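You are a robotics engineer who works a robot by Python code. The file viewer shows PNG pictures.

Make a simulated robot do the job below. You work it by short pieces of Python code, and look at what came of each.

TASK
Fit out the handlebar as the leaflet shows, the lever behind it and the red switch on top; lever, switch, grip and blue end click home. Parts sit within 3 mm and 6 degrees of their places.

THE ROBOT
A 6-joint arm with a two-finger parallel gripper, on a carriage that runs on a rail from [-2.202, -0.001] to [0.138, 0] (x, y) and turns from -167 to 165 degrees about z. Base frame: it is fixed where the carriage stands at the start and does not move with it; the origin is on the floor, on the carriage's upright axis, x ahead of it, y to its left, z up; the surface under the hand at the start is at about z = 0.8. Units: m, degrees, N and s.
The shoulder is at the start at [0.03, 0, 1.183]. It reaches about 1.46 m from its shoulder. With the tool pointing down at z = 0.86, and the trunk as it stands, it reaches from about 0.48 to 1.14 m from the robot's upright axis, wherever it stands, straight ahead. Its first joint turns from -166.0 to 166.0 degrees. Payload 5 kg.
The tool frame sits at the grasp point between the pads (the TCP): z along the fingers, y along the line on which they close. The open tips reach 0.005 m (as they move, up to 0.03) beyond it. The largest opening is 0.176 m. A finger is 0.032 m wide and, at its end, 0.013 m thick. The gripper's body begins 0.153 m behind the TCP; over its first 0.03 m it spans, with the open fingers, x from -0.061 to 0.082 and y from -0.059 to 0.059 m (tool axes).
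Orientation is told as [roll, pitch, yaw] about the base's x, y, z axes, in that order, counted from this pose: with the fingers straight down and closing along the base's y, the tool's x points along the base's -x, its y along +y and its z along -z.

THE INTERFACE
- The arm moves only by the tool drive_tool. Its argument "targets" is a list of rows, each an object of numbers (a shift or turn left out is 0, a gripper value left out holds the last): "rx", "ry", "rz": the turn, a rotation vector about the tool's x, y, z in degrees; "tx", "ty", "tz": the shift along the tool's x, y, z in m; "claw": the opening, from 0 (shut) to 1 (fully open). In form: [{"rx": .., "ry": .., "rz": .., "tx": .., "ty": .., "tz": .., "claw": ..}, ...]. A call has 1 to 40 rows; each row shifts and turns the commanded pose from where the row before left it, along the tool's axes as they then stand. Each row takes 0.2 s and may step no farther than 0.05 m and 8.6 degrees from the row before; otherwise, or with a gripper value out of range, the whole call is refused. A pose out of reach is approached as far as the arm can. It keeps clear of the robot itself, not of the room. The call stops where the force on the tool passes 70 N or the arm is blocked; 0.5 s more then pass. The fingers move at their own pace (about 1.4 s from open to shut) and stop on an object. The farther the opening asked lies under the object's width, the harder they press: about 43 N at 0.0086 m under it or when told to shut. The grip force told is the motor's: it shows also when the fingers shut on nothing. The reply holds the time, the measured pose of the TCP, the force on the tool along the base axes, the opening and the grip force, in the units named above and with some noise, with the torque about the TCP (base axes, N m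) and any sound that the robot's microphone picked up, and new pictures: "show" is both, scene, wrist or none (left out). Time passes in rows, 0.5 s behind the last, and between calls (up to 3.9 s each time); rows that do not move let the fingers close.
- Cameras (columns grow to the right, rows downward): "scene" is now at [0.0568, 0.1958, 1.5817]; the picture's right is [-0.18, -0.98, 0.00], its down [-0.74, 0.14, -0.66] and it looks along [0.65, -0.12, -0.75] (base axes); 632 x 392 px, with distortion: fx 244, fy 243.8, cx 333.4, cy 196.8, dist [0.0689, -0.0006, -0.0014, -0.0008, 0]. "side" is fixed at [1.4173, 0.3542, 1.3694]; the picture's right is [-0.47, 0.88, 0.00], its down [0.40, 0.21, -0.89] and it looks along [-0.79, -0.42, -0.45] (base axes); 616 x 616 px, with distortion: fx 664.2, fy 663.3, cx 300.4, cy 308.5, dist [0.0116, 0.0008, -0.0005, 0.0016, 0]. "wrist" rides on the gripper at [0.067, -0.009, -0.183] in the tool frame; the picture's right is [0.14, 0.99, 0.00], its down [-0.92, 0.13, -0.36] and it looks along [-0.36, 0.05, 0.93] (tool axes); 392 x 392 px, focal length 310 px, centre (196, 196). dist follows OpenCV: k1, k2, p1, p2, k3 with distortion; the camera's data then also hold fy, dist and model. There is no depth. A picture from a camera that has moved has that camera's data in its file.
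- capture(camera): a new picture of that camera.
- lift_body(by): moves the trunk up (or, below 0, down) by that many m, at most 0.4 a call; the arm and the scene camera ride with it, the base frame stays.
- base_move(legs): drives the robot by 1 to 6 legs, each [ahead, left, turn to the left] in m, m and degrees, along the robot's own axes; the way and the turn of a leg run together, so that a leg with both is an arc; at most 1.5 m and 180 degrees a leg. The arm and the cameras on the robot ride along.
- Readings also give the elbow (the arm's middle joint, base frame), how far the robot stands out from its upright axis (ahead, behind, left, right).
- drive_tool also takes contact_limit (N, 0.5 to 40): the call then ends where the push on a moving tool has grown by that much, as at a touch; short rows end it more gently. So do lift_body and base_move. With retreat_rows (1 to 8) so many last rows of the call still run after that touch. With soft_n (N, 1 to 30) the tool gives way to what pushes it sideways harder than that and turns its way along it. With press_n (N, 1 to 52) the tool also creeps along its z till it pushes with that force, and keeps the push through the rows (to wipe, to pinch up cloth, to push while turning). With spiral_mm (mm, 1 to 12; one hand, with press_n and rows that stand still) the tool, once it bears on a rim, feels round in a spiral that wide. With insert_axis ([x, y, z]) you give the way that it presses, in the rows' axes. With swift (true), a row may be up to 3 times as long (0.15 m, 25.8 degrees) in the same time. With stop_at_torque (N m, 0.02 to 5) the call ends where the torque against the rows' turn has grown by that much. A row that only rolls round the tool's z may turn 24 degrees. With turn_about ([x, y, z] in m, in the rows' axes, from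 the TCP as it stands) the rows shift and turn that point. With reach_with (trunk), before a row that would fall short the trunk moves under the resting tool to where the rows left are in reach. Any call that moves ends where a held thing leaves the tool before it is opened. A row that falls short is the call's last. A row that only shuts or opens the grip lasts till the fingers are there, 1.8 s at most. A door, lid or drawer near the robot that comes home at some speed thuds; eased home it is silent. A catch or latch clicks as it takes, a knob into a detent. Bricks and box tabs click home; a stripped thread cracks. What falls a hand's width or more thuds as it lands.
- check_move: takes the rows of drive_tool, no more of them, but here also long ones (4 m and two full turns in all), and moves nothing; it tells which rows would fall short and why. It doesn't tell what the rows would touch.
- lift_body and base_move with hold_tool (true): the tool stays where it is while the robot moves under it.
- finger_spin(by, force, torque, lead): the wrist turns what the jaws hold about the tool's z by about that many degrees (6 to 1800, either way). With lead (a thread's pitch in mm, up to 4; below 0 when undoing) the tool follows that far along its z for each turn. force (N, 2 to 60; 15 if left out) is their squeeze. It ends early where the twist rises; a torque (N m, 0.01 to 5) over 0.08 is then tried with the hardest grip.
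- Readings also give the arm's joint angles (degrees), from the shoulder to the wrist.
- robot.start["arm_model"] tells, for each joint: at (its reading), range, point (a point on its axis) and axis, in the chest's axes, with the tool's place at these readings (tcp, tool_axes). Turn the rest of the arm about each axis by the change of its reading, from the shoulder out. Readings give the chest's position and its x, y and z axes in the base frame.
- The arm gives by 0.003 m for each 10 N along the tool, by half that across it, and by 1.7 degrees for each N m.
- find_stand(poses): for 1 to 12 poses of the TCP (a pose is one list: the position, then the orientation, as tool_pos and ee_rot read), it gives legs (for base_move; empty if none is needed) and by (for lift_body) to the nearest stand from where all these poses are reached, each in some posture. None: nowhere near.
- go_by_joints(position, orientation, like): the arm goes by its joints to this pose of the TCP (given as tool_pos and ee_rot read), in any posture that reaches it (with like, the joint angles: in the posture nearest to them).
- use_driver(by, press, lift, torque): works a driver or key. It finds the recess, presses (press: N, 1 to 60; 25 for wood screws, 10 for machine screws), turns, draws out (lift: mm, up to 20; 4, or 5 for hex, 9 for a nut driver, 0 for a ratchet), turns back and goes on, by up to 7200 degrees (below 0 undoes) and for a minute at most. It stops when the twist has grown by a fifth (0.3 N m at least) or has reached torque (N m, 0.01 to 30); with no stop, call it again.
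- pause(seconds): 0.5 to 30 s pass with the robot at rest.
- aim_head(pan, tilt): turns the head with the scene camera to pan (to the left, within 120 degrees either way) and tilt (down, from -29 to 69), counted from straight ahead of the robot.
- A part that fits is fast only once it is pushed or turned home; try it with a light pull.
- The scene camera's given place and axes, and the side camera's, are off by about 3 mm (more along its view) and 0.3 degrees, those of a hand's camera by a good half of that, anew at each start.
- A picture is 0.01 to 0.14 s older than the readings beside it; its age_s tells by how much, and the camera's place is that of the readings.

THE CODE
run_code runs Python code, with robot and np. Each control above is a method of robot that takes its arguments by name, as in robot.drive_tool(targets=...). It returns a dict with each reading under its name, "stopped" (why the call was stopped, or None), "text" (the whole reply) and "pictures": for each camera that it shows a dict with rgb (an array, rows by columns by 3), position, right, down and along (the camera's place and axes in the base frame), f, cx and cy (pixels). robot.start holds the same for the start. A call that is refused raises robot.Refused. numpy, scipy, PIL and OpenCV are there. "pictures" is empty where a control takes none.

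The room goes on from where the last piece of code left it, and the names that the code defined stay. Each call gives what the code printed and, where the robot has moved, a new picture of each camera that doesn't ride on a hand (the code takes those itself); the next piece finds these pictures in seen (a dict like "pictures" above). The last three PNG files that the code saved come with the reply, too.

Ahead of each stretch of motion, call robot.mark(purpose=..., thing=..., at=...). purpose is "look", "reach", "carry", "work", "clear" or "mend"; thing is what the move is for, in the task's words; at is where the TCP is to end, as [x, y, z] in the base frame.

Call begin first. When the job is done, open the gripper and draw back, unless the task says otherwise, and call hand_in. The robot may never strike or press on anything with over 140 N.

Request:
begin()

```text
The code runs in /workdir/runs/start0.
time: 0.0
tool_pos: [0.6869, 0.0329, 1.1531]
ee_rot: [0.0, 0.0, 0.0]
contact_force: [0.7, -0.5, -0.3]
wrist_torque: [0.01, -0.01, 0.03]
opening: 0.1759
grip_force: 0.0
joint angles: [-2.9, 21.6, 0.0, 111.0, 0.0, 47.5, 2.9]
elbow: [0.3124, 0.0119, 1.7699]
trunk travel left (down, up): [-0.15, 0.2]
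robot x, y, heading: [-0.0012, -0.0011, 0.2]
stands out: [0.748, 2.432, 0.346, 0.247]
chest position: [-0.0002, 0.0005, 1.1823]
chest axes: [[1.0, 0.0, 0.0], [0.0, 1.0, 0.0], [0.0, 0.0, 1.0]]
head pan, tilt: [-10.5, 48.8]
at 0 s; pictures: scene, side
```

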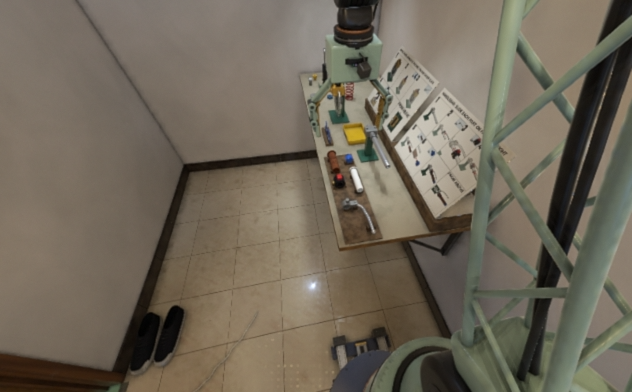

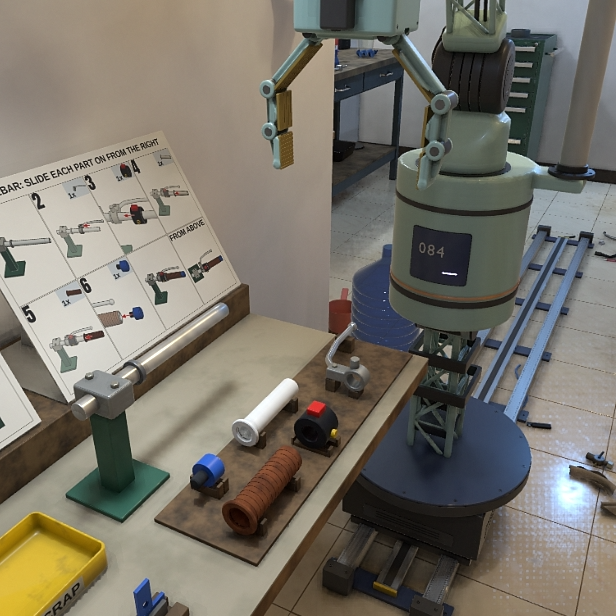

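```python
from PIL import Image
import cv2, json
print(robot.start.keys())
for k,v in robot.start.items():
    if k not in('pictures',): print(k, v)
for c,p in robot.start['pictures'].items():
    print(c,{k:v for k,v in p.items() if k!='rgb'})
def up(img,box,s,name):
    im=Image.fromarray(img).crop(box); im=im.resize((int(im.width*s),int(im.height*s)),Image.LANCZOS); im.save(name)
P=robot.start['pictures']
up(P['side']['rgb'],(0,120,260,400),4,'a.png')
up(P['scene']['rgb'],(290,30,510,260),5,'b.png')
w=robot.capture(camera='wrist')
print(w.keys())
wp=w['pictures']['wrist']
print({k:v for k,v in wp.items() if k!='rgb'})
up(wp['rgb'],(0,0,392,392),3,'c.png')
```

```text
dict_keys(['stopped', 'text', 'time', 'tool_pos', 'ee_rot', 'contact_force', 'wrist_torque', 'opening', 'grip_force', 'joint angles', 'elbow', 'trunk travel left (down, up)', 'robot x, y, heading', 'stands out', 'chest position', 'chest axes', 'head pan, tilt', 'pictures', 'arm_model'])
stopped None
text time: 0.0
tool_pos: [0.6869, 0.0329, 1.1531]
ee_rot: [0.0, 0.0, 0.0]
contact_force: [0.7, -0.5, -0.3]
wrist_torque: [0.01, -0.01, 0.03]
opening: 0.1759
grip_force: 0.0
joint angles: [-2.9, 21.6, 0.0, 111.0, 0.0, 47.5, 2.9]
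elbow: [0.3124, 0.0119, 1.7699]
trunk travel left (down, up): [-0.15, 0.2]
robot x, y, heading: [-0.0012, -0.0011, 0.2]
stands out: [0.748, 2.432, 0.346, 0.247]
chest position: [-0.0002, 0.0005, 1.1823]
chest axes: [[1.0, 0.0, 0.0], [0.0, 1.0, 0.0], [0.0, 0.0, 1.0]]
head pan, tilt: [-10.5, 48.8]
time 0.0
tool_pos [0.6869, 0.0329, 1.1531]
ee_rot [0.0, 0.0, 0.0]
contact_force [0.7, -0.5, -0.3]
wrist_torque [0.01, -0.01, 0.03]
opening 0.1759
grip_force 0.0
joint angles [-2.9, 21.6, 0.0, 111.0, 0.0, 47.5, 2.9]
elbow [0.3124, 0.0119, 1.7699]
trunk travel left (down, up) [-0.15, 0.2]
robot x, y, heading [-0.0012, -0.0011, 0.2]
stands out [0.748, 2.432, 0.346, 0.247]
chest position [-0.0002, 0.0005, 1.1823]
chest axes [[1.0, 0.0, 0.0], [0.0, 1.0, 0.0], [0.0, 0.0, 1.0]]
head pan, tilt [-10.5, 48.8]
arm_model {'at': [-2.89, 21.56, 0.0, 110.97, 0.0, 47.48, 2.88], 'range': [[-164.0, 164.0], [-84.0, 118.0], [0.0, 0.0], [2.0, 147.0], [-164.0, 164.0], [-115.0, 115.0], [-172.0, 172.0]], 'point': [[0.03, 0.0, -0.178], [0.03, 0.0, 0.0], [0.1015, 0.0036, 0.1812], [0.3102, 0.0141, 0.5876], [0.4513, 0.0212, 0.519], [0.6868, 0.0331, 0.3028], [0.6868, 0.0331, 0.2328]], 'axis': [[0.0, 0.0, -1.0], [-0.0504, 0.9987, 0.0], [0.0, 0.0, 0.0], [-0.0504, 0.9987, 0.0], [0.736, 0.0371, -0.676], [-0.0504, 0.9987, 0.0], [-0.0001, 0.0, -1.0]], 'slides': [False, False, False, False, False, False, False], 'tcp': [0.6867, 0.0331, -0.0302], 'tool_axes': [[-1.0, -0.0001, 0.0001], [-0.0001, 1.0, 0.0], [-0.0001, 0.0, -1.0]]}
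scene {'position': array([0.0568, 0.1958, 1.5817]), 'right': array([-0.1816, -0.9834,  0.    ]), 'down': array([-0.7402,  0.1367, -0.6583]), 'along': array([ 0.6474, -0.1195, -0.7528]), 'f': 244.0, 'cx': 333.4, 'cy': 196.8, 'fy': 243.8, 'dist': array([ 0.0689, -0.0006, -0.0014, -0.0008,  0.    ]), 'model': 'radial', 'age_s': 0.034}
wrist {'position': array([0.6196, 0.0229, 1.3359]), 'right': array([-1.385e-01,  9.904e-01, -9.000e-04]), 'down': array([0.923 , 0.1294, 0.3623]), 'along': array([ 0.3589,  0.0493, -0.9321]), 'f': 309.5, 'cx': 196.0, 'cy': 196.0, 'age_s': 0.035}
side {'position': array([1.4173, 0.3542, 1.3694]), 'right': array([-0.4724,  0.8814,  0.    ]), 'down': array([ 0.3999,  0.2144, -0.8911]), 'along': array([-0.7854, -0.421 , -0.4537]), 'f': 664.2, 'cx': 300.4, 'cy': 308.5, 'fy': 663.3, 'dist': array([ 0.0116,  0.0008, -0.0005,  0.0016,  0.    ]), 'model': 'radial', 'age_s': 0.093}
dict_keys(['stopped', 'text', 'taken', 'pictures'])
{'position': array([0.6196, 0.0229, 1.3359]), 'right': array([-1.385e-01,  9.904e-01, -9.000e-04]), 'down': array([0.923 , 0.1294, 0.3623]), 'along': array([ 0.3589,  0.0493, -0.9321]), 'f': 309.5, 'cx': 196.0, 'cy': 196.0, 'age_s': 0.035}
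at 0 s; pictures: a.png, b.png, c.png
```

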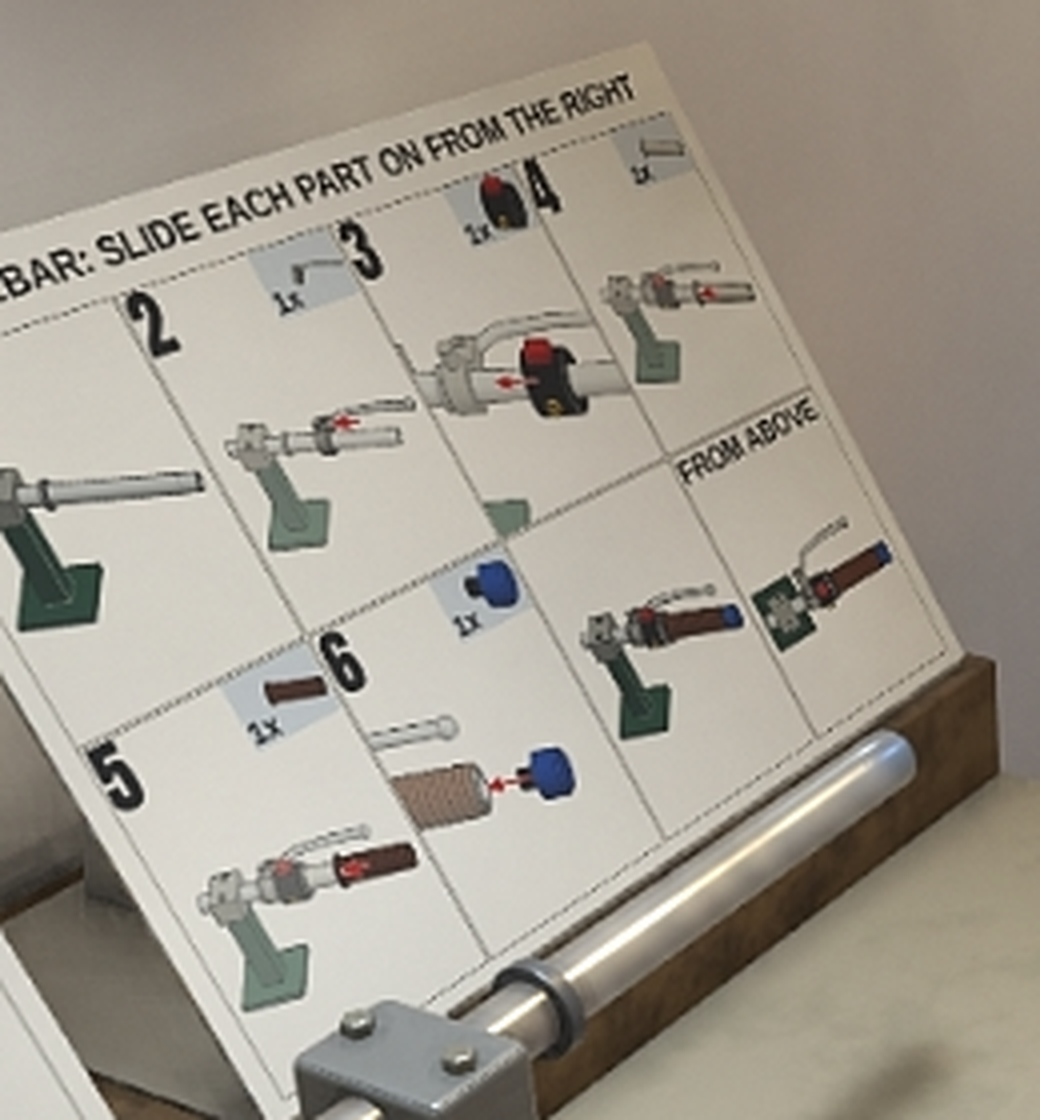

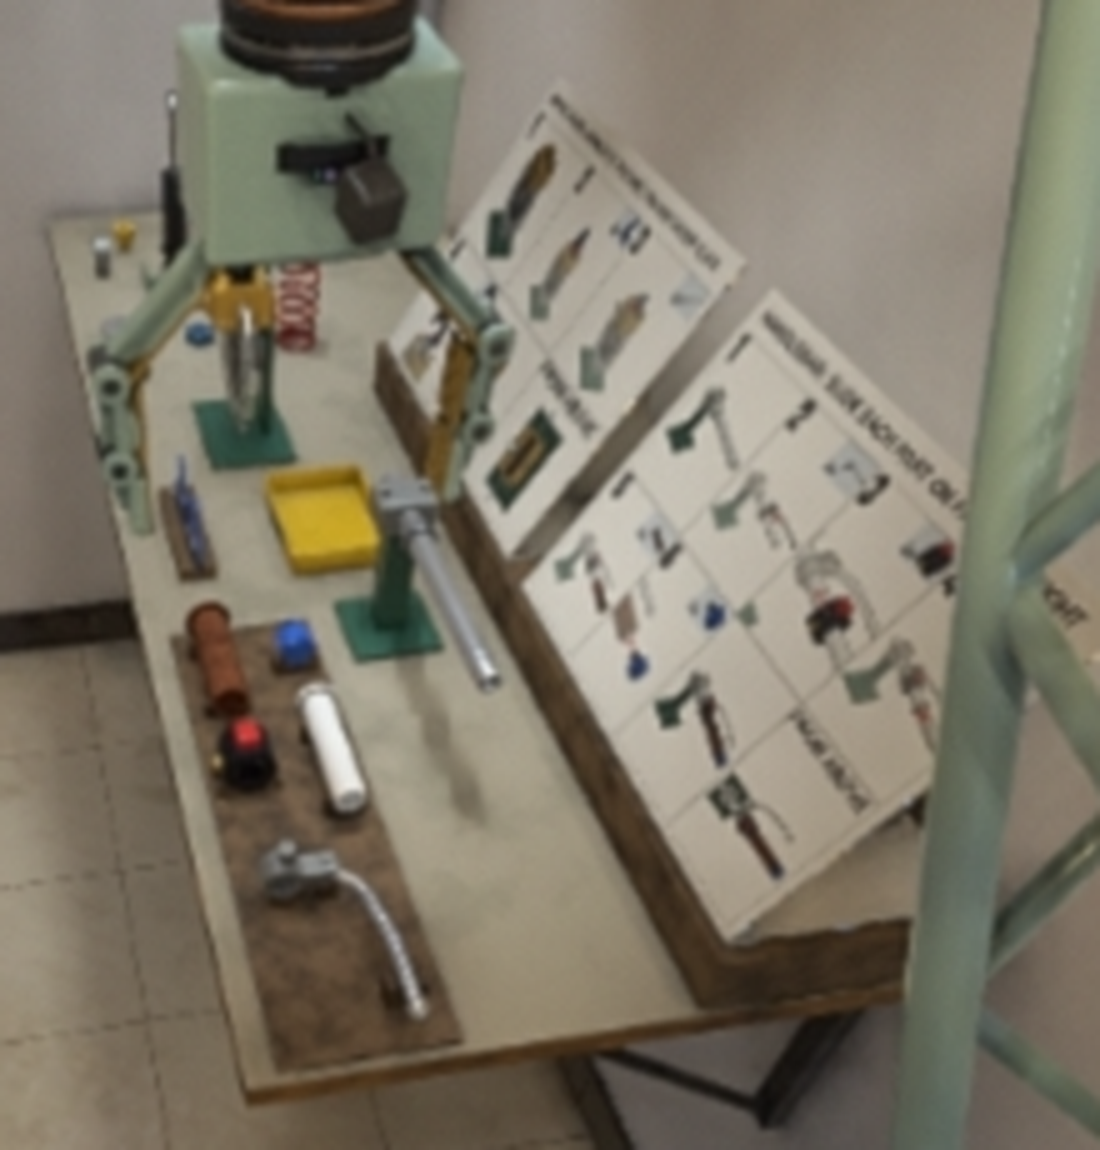

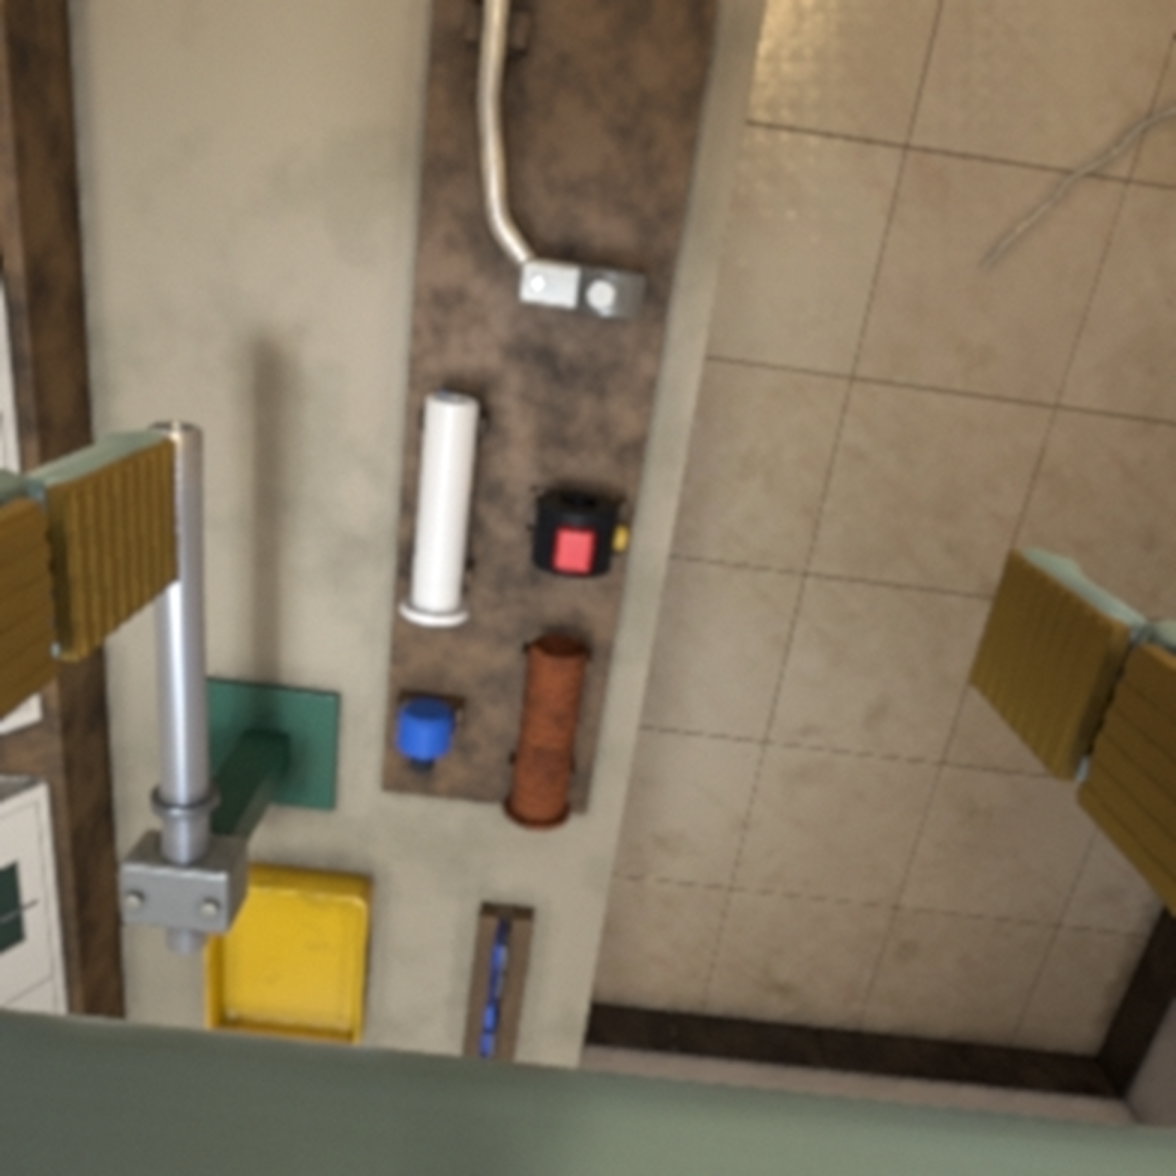

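```python
def avg(cam,n=8):
    ims=[];p=None
    for i in range(n):
        p=robot.capture(camera=cam)['pictures'][cam]; ims.append(p['rgb'].astype(float))
    p=dict(p); p['rgb']=np.clip(np.mean(ims,0)+.5,0,255).astype(np.uint8); return p
S0=avg('side',12); C0=avg('scene',12); W0=avg('wrist',12)
def ray(p,u,v):
    K=np.array([[p['f'],0,p['cx']],[0,p.get('fy',p['f']),p['cy']],[0,0,1]])
    if 'dist' in p:
        x,y=cv2.undistortPoints(np.array([[[u,v]]],float),K,np.array(p['dist']))[0,0]
    else: x,y=(u-p['cx'])/p['f'],(v-p['cy'])/p['f']
    d=x*np.array(p['right'])+y*np.array(p['down'])+np.array(p['along'])
    return np.array(p['position']),d/np.linalg.norm(d)
def proj(p,X):
    X=np.atleast_2d(X).astype(float)-np.array(p['position'])
    c=np.stack([X@p['right'],X@p['down'],X@p['along']],1)
    K=np.array([[p['f'],0,p['cx']],[0,p.get('fy',p['f']),p['cy']],[0,0,1]])
    return cv2.projectPoints(c,np.zeros(3),np.zeros(3),K,np.array(p.get('dist',np.zeros(5)),float))[0][:,0]
def tri(*obs):
    A=np.zeros((3,3));b=np.zeros(3)
    for p,u,v in obs:
        o,d=ray(p,u,v);M=np.eye(3)-np.outer(d,d);A+=M;b+=M@o
    X=np.linalg.solve(A,b)
    return X,[np.round(proj(p,X)[0]-[u,v],1) for p,u,v in obs]
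def onz(p,u,v,z):
    o,d=ray(p,u,v);return o+d*(z-o[2])/d[2]
from PIL import ImageDraw
def zoom(p,box,s,name,grid=10,pts=None):
    img=p['rgb'] if isinstance(p,dict) else p
    im=Image.fromarray(img).crop(box); im=im.resize((int(im.width*s),int(im.height*s)),Image.BICUBIC)
    d=ImageDraw.Draw(im)
    if grid:
        for u in range((box[0]//grid+1)*grid,box[2],grid):
            x=(u+.5-box[0])*s; d.line([(x,0),(x,8)],fill=(255,255,0)); d.text((x+2,8),str(u),fill=(255,255,0))
        for v in range((box[1]//grid+1)*grid,box[3],grid):
            y=(v+.5-box[1])*s; d.line([(0,y),(8,y)],fill=(255,255,0)); d.text((10,y-5),str(v),fill=(255,255,0))
    if pts is not None:
        for u,v in pts:
            x=(u+.5-box[0])*s;y=(v+.5-box[1])*s; d.ellipse([x-1.5,y-1.5,x+1.5,y+1.5],fill=(0,255,0))
    im.save(name)
zoom(S0,(170,310,400,570),5,'a.png')
zoom(S0,(50,290,250,530),5,'b.png')
# rectified leaflet
src=np.float32([[ -28,207],[161,131],[241,284],[67,403]])
src=np.float32([[0,178],[161,131],[241,284],[67,403]])
zoom(S0,(60,150,245,340),6,'c.png')
```

```text
at 0 s; pictures: a.png, b.png, c.png
```

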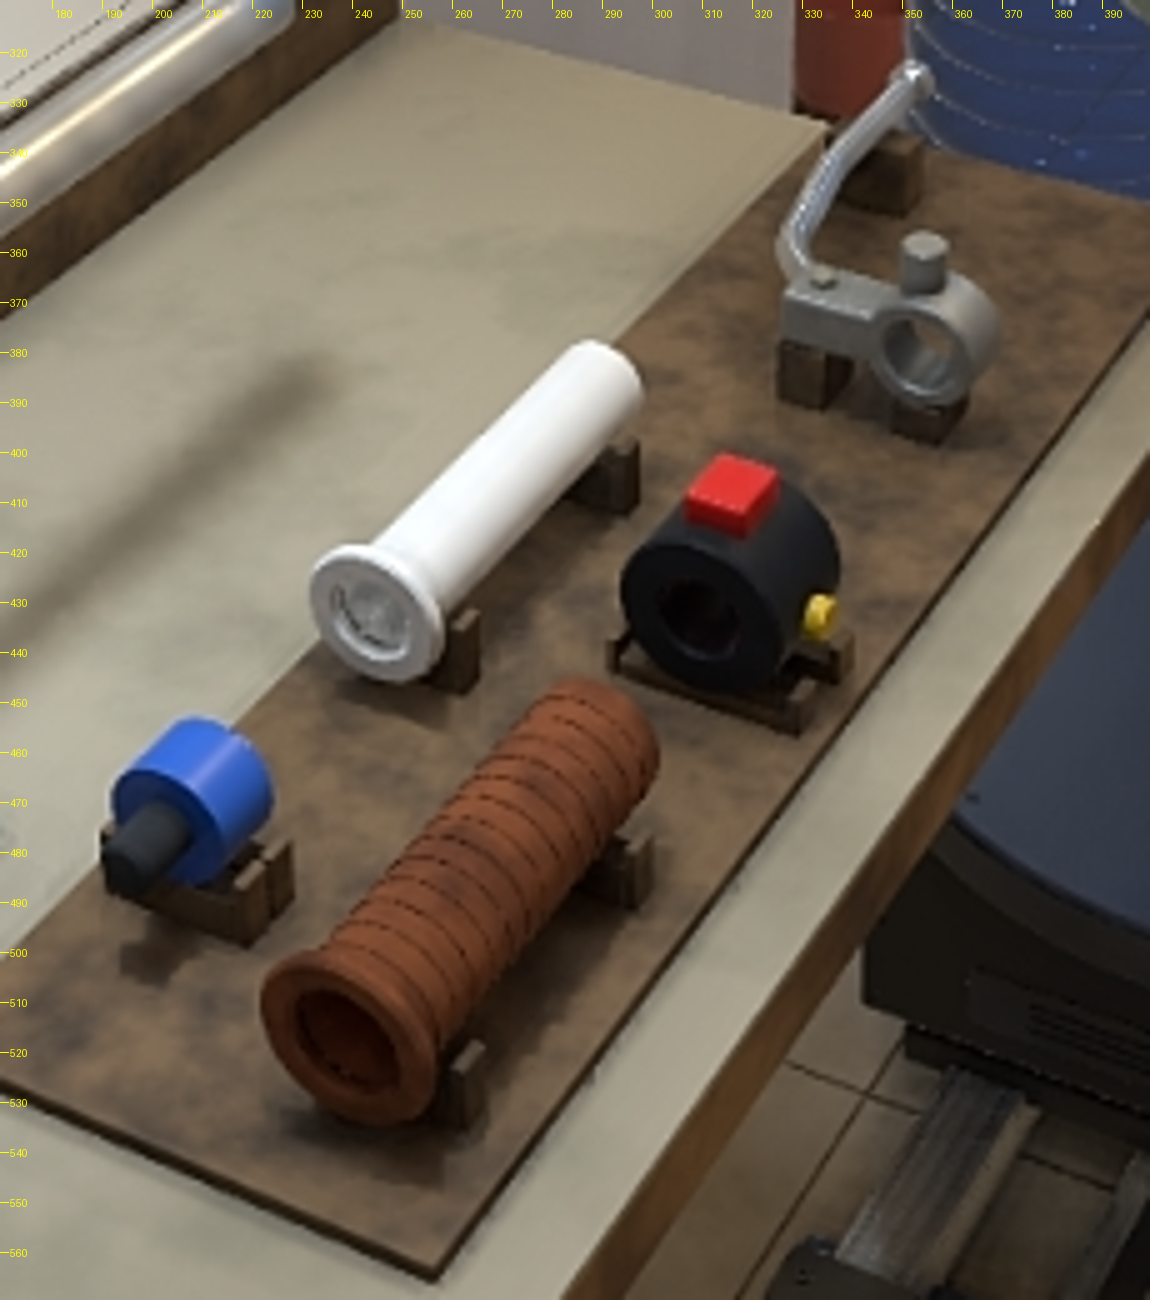

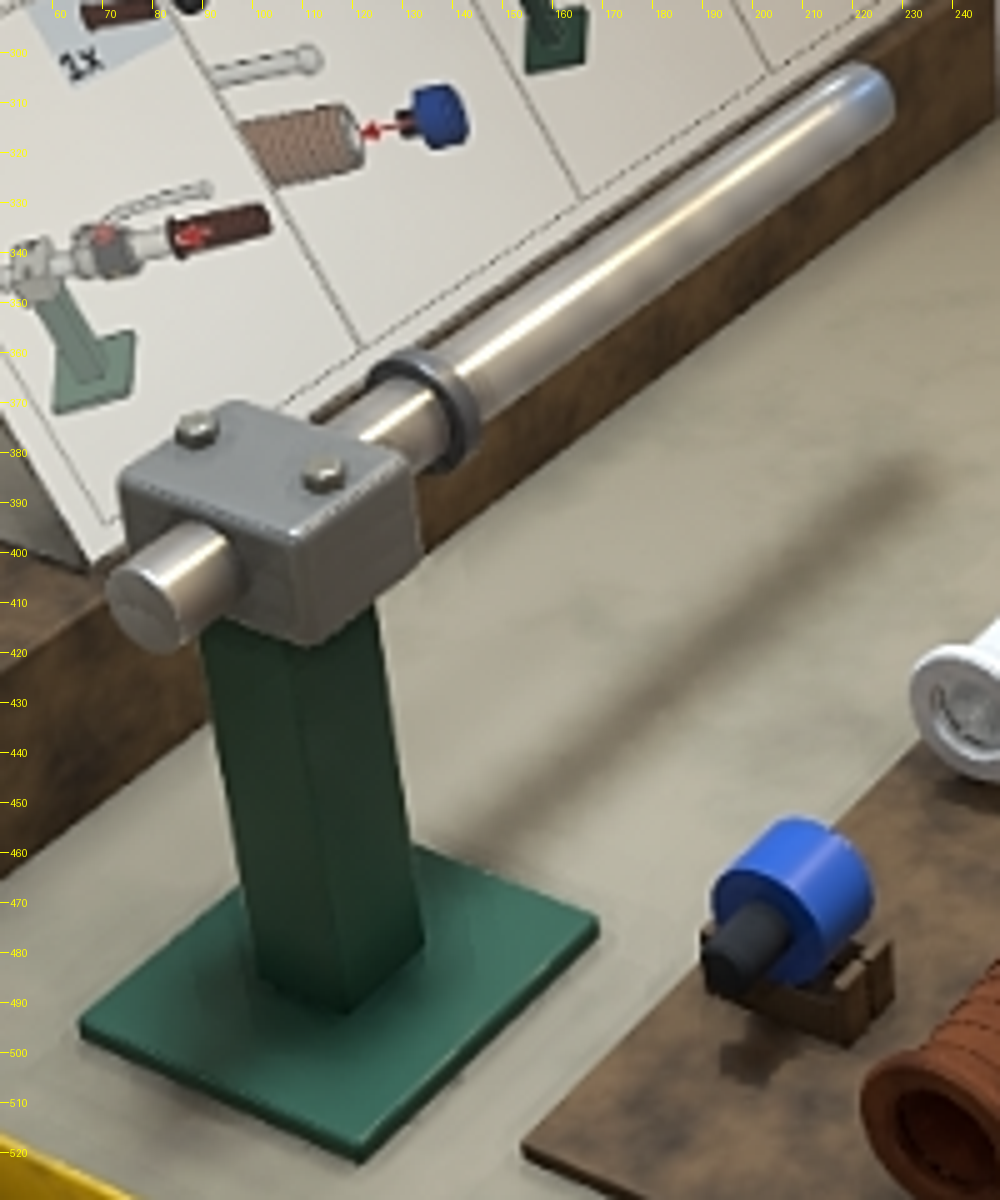

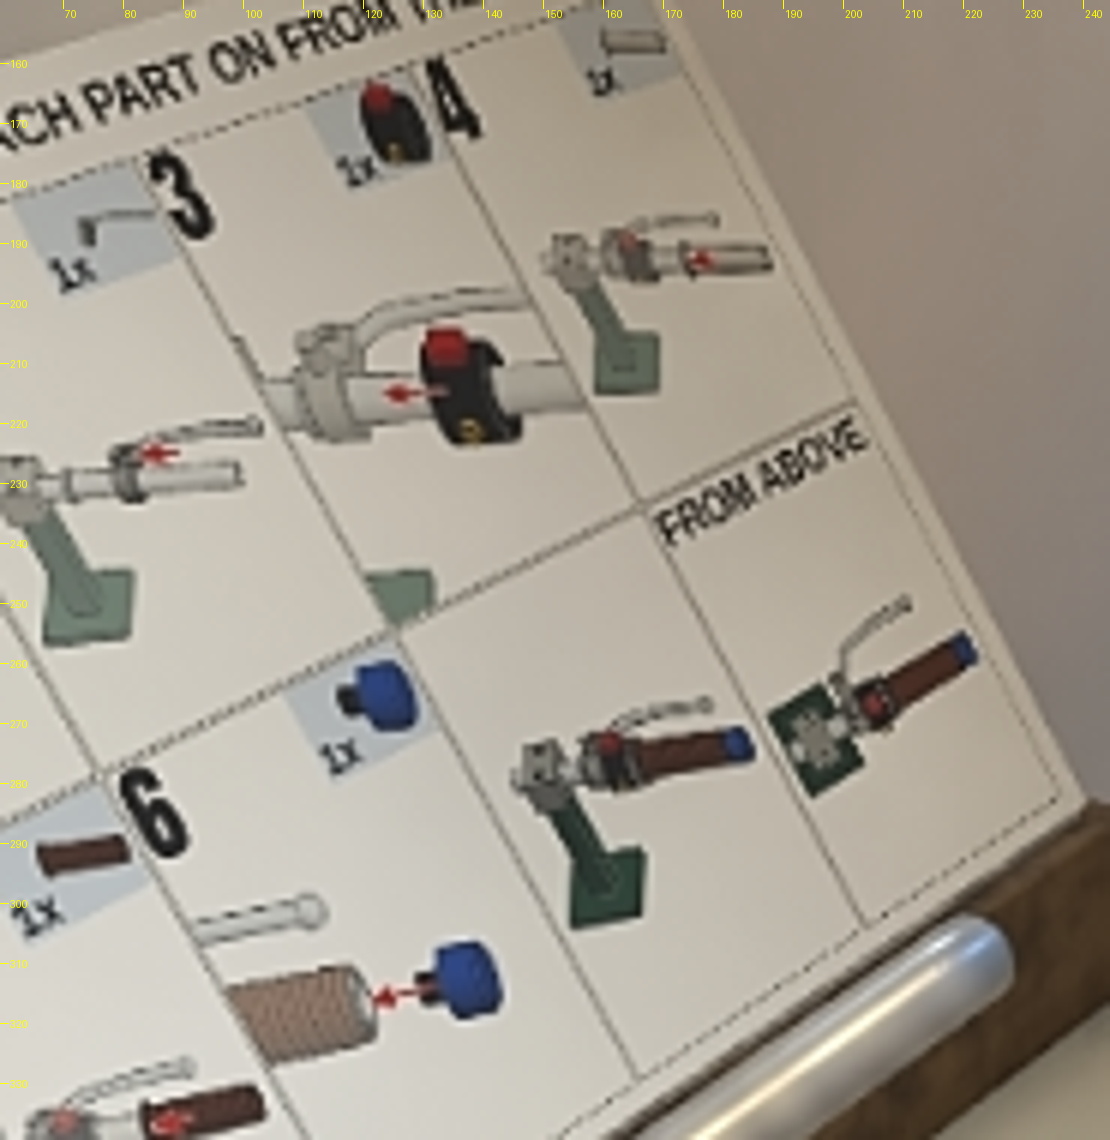

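```python
# rectify leaflet w/ grid corners
src=np.float32([[30,194.5],[168,148.5],[236,282.5],[122,359]])
dst=np.float32([[300,100],[1200,100],[1200,900],[300,900]])
H=cv2.getPerspectiveTransform(src,dst)
Image.fromarray(cv2.warpPerspective(S0['rgb'],H,(1260,950),flags=cv2.INTER_CUBIC)).save('a.png')
zoom(W0,(120,0,250,290),5,'b.png')
zoom(W0,(20,120,130,330),6,'c.png')
```

```text
at 0 s; pictures: a.png, b.png, c.png
```

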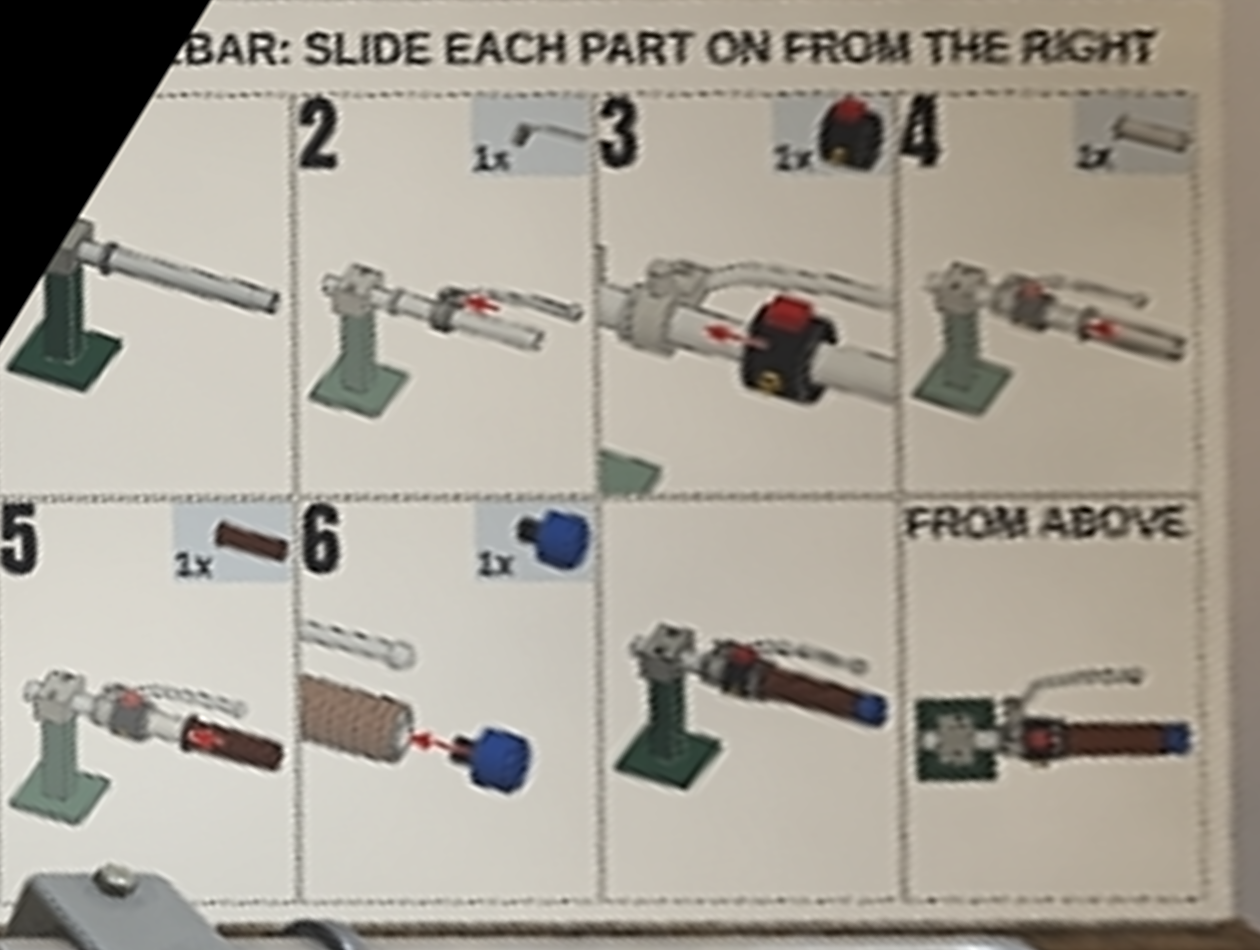

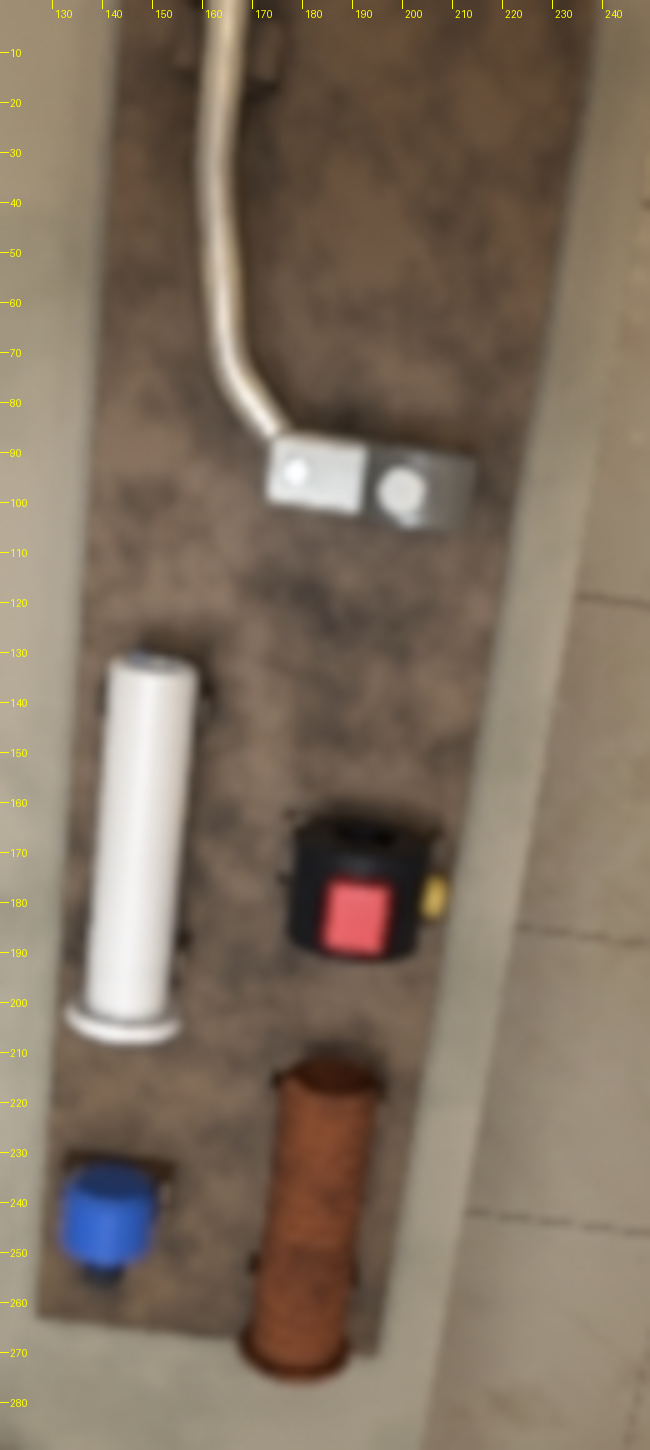

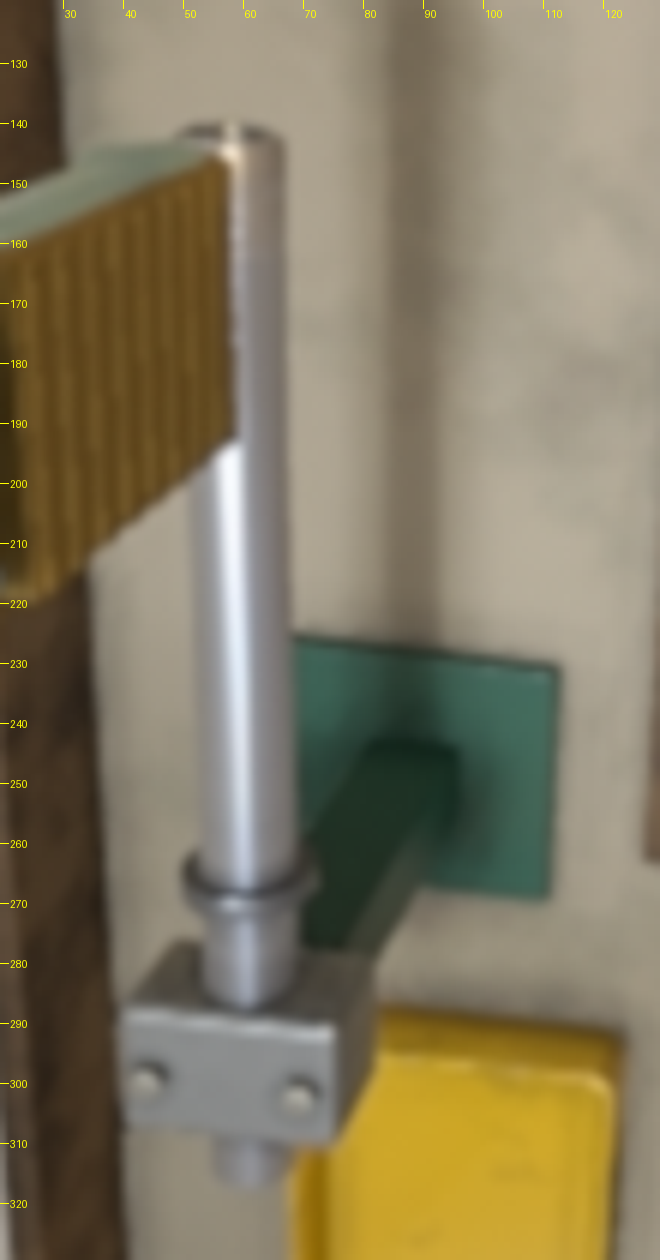

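```python
np.set_printoptions(precision=4,suppress=True,linewidth=150)
pts={'knob':((355,359),(200.4,98)),'pivot':((334.6,365),(179,94.2)),'red':((316.2,406.2),(191.4,183.6)),
'yel':((334.4,433.4),(208.5,179.6)),
'bc1':((256.8,564.4),(195.6,271.4)),'bc2':((154.4,519),(127.2,263.4)),
'bolt1':((89.2,374.8),(44.3,300.3)),'bolt2':((114.8,383.6),(69.7,302.8)),
'pl1':((169.6,473.4),(113.3,231.3)),'pl2':((122,519.6),(111.7,269.7))}
T={}
for k,(a,b) in pts.items():
    X,r=tri((S0,*a),(W0,*b));T[k]=X;print(k,X,r,proj(C0,X))
zoom(C0,(315,115,405,255),9,'a.png',pts=[proj(C0,X)[0]-.5 for X in T.values()])
```

```text
knob [0.6488 0.0328 0.8645] [array([ 0.1, -0. ]), array([-0.2,  0. ])] [[347.0716 199.8024]]
pivot [0.6491 0.0005 0.8449] [array([ 0.1, -0. ]), array([-0.1,  0. ])] [[354.8633 201.8538]]
red [0.781 0.037 0.865] [array([0.4, 0. ]), array([-0.4,  0.1])] [[339.2564 176.3844]]
yel [0.7815 0.0652 0.8317] [array([1.1, 0.1]), array([-0.8,  0.2])] [[332.6525 182.7215]]
bc1 [0.9897 0.0726 0.8017] [array([0.6, 0.1]), array([-0.4,  0.1])] [[323.6049 157.5071]]
bc2 [ 0.9897 -0.0668  0.8018] [array([0.3, 0.1]), array([-0.2,  0.1])] [[351.1766 154.1827]]
bolt1 [ 0.9654 -0.1614  0.957 ] [array([0.4, 0.3]), array([-0.4,  0.2])] [[374.987  127.5462]]
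bolt2 [ 0.9651 -0.1235  0.9567] [array([0.4, 0.2]), array([-0.4,  0.2])] [[366.7824 128.5881]]
pl1 [ 0.9201 -0.0983  0.8032] [array([0.9, 0.3]), array([-0.7,  0.2])] [[360.8412 162.2581]]
pl2 [ 1.0089 -0.0977  0.8028] [array([0.8, 0.3]), array([-0.5,  0.2])] [[356.2768 150.9079]]
at 0 s; pictures: a.png
```

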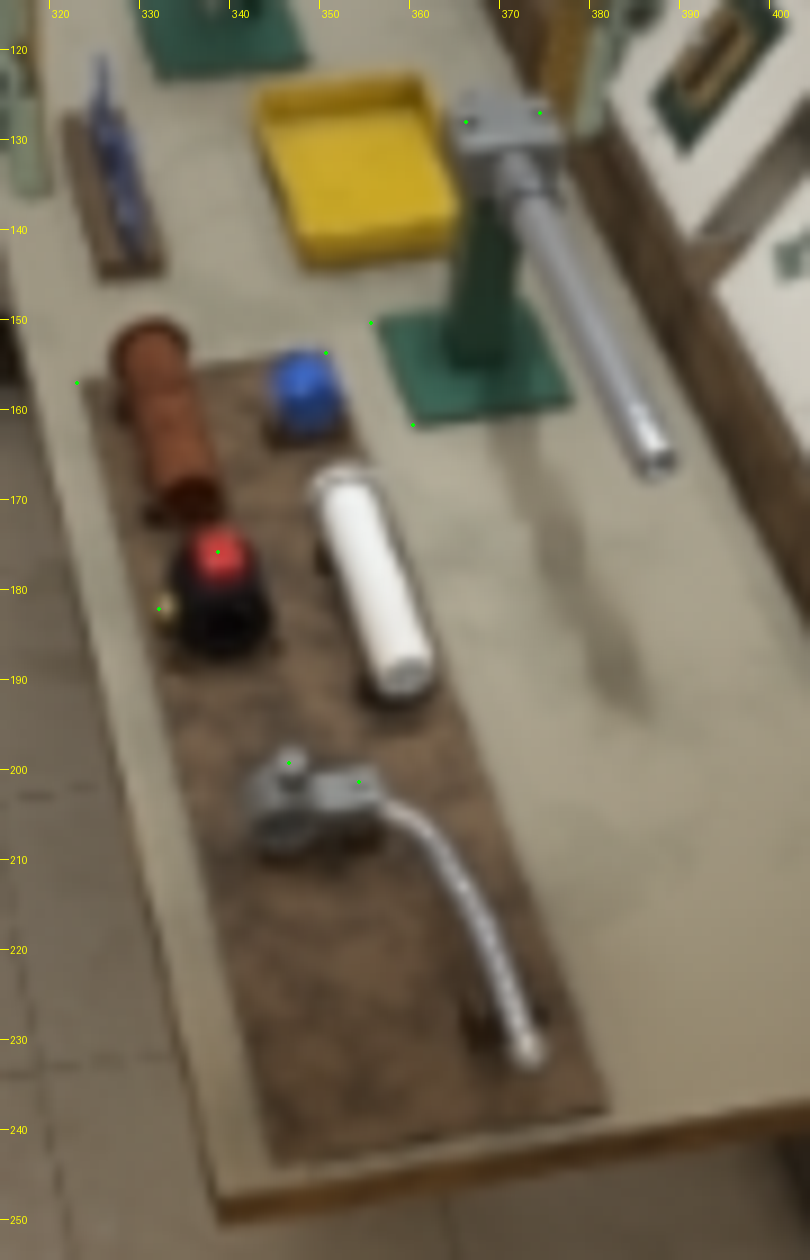

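```python
from scipy.optimize import least_squares
from scipy.ndimage import map_coordinates, gaussian_filter
def basis(a):
    a=np.array(a,float);a/=np.linalg.norm(a)
    e1=np.cross([0,0,1.],a) if abs(a[2])<.9 else np.cross([1.,0,0],a); e1/=np.linalg.norm(e1); return a,e1,np.cross(a,e1)
def circ(c,r,a=(1,0,0),n=72,t0=0,t1=360):
    a,e1,e2=basis(a);t=np.radians(np.linspace(t0,t1,n));return np.array(c)+r*(np.outer(np.cos(t),e1)+np.outer(np.sin(t),e2))
def sil(p,c0,c1,r,n=20):
    c0=np.array(c0,float);c1=np.array(c1,float);a=(c1-c0)/np.linalg.norm(c1-c0)
    v=np.array(p['position'])-c0;v-=a*(v@a);d=np.linalg.norm(v);v/=d;w=np.cross(a,v)
    ca=r/d;sa=np.sqrt(1-ca*ca);L=np.linspace(0,1,n)[:,None]*(c1-c0)+c0
    return [L+r*(ca*v+s*sa*w) for s in(1,-1)]
def cyl(p,c0,c1,r):
    a=np.array(c1,float)-np.array(c0,float)
    return [circ(c0,r,a),circ(c1,r,a)]+sil(p,c0,c1,r,2)
def overlay(p,box,s,curves,name=None,gamma=1):
    rgb=p['rgb']
    if gamma!=1: rgb=(255*(rgb/255.)**gamma).astype(np.uint8)
    im=Image.fromarray(rgb).crop(box); im=im.resize((int(im.width*s),int(im.height*s)),Image.BICUBIC)
    d=ImageDraw.Draw(im)
    for C in curves:
        uv=(proj(p,C)-box[:2])*s
        if len(uv)==1: d.ellipse([*(uv[0]-2),*(uv[0]+2)],fill=(0,255,0))
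        else: d.line([tuple(q) for q in uv],fill=(0,255,0),width=1)
    for u in range((box[0]//10+1)*10,box[2],10):
        x=(u-box[0])*s; d.line([(x,0),(x,8)],fill=(255,255,0)); d.text((x+2,8),str(u),fill=(255,255,0))
    for v in range((box[1]//10+1)*10,box[3],10):
        y=(v-box[1])*s; d.line([(0,y),(8,y)],fill=(255,255,0)); d.text((10,y-5),str(v),fill=(255,255,0))
    if name: im.save(name)
    return im
def edges(p,C,w=2.5):
    # subpixel strongest colour edge along the normals of projected curve C
    uv=proj(p,C);t=np.gradient(uv,axis=0);t/=np.linalg.norm(t,axis=1)[:,None];n=np.stack([-t[:,1],t[:,0]],1)
    img=p['rgb'].astype(float);ss=np.arange(-w-.5,w+.51,.1);out=[];st=[]
    for q,nn,tt in zip(uv,n,t):
        pr=0
        for o in(-1,0,1):
            xy=q+o*.7*tt+ss[:,None]*nn-.5
            pr=pr+np.stack([map_coordinates(img[...,k],[xy[:,1],xy[:,0]],order=1,mode='nearest') for k in range(3)],1)/3
        g=np.linalg.norm(pr[10:]-pr[:-10],axis=1);s2=ss[5:-5];i=np.argmax(g)
        m=(abs(s2-s2[i])<=1.0);ww=np.clip(g[m]-.6*g[i],0,None)+1e-9
        out.append(q+nn*(ww@s2[m])/ww.sum());st.append(g[i])
    return np.array(out),n,np.array(st)
def raydist(p,uv,c,a):
    r=[]
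    for u,v in uv:
        o,d=ray(p,u,v);n=np.cross(d,a);n/=np.linalg.norm(n);r.append(abs((o-c)@n))
    return np.array(r)
def fitcyl(views,y,z,r,xm,freedir=True,it=3,w=2.5):
    # views: (p,x0,x1,sides)
    q=np.array([y,z,r,0,0.])
    for _ in range(it):
        obs=[]
        for p,x0,x1,sides in views:
            c=np.array([xm,q[0],q[1]]);a=np.array([1,q[3],q[4]])
            S=sil(p,c+a*(x0-xm),c+a*(x1-xm),q[2],25)
            for s in sides: obs.append((p,edges(p,S[s],w)[0]))
        def f(q):
            c=np.array([xm,q[0],q[1]]);a=np.array([1,q[3],q[4]]);a=a/np.linalg.norm(a)
            return np.concatenate([raydist(p,uv,c,a)-q[2] for p,uv in obs]+[(1e-6 if freedir else 10)*q[3:]])*1000
        R=least_squares(f,q,loss='soft_l1',f_scale=.3);q=R.x
    res=R.fun[:-2].reshape(len(obs),-1)
    return q,np.round(np.median(res,1),2),np.round(res.std(1),2)
print('bar',fitcyl([(S0,.73,.90,(0,1)),(W0,.79,.90,(0,1))],-.1425,.937,.011,.82))
print('tube',fitcyl([(S0,.72,.81,(0,1)),(W0,.72,.81,(0,1))],-.035,.83,.014,.77))
print('grip',fitcyl([(S0,.87,.95,(0,1)),(W0,.87,.95,(0,1))],.036,.83,.017,.91))
```

```text
bar (array([-0.1424,  0.9378,  0.0109,  0.0222,  0.0175]), array([ 0.1 ,  0.11, -0.16, -0.13]), array([0.48, 0.09, 1.75, 0.57]))
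tube (array([-0.0375,  0.8343,  0.0136,  0.0011, -0.0036]), array([-0.09, -0.06,  0.13,  0.15]), array([0.07, 1.07, 0.2 , 0.22]))
grip (array([ 0.0379,  0.8348,  0.0178, -0.0022,  0.0007]), array([-0.34, -0.3 ,  0.37,  0.38]), array([0.66, 0.83, 1.52, 1.21]))
at 0 s; pictures: none, as the robot has not moved
```

```python
def model(p):
    C=[]
    by,bz=-.1425,.9365
    C+=cyl(p,[.718,by,bz],[1.005,by,bz],.011)
    C+=cyl(p,[.914,by,bz],[.920,by,bz],.015)
    C+=cyl(p,[.705,-.0375,.8345],[.829,-.0375,.8345],.0136)+cyl(p,[.829,-.0375,.8345],[.833,-.0375,.8345],.018)
    C+=cyl(p,[.845,.0379,.8345],[.970,.0379,.8345],.017)+cyl(p,[.966,.0379,.8345],[.970,.0379,.8345],.021)
    C+=cyl(p,[.758,.037,.8345],[.794,.037,.8345],.023)+[circ([.794,.037,.8345],.0118)]
    C+=cyl(p,[.638,.0328,.8345],[.659,.0328,.8345],.017)+[circ([.659,.0328,.8345],.0118)]
    C+=cyl(p,[.89,-.037,.8345],[.912,-.037,.8345],.016)+cyl(p,[.912,-.037,.8345],[.935,-.037,.8345],.007)
    return C
overlay(S0,(180,340,380,545),6,model(S0),'a.png',.7)
overlay(S0,(60,290,240,430),7,model(S0),'b.png')
overlay(W0,(35,75,225,325),5,model(W0),'c.png',.8)
```

```text
at 0 s; pictures: a.png, b.png, c.png
```

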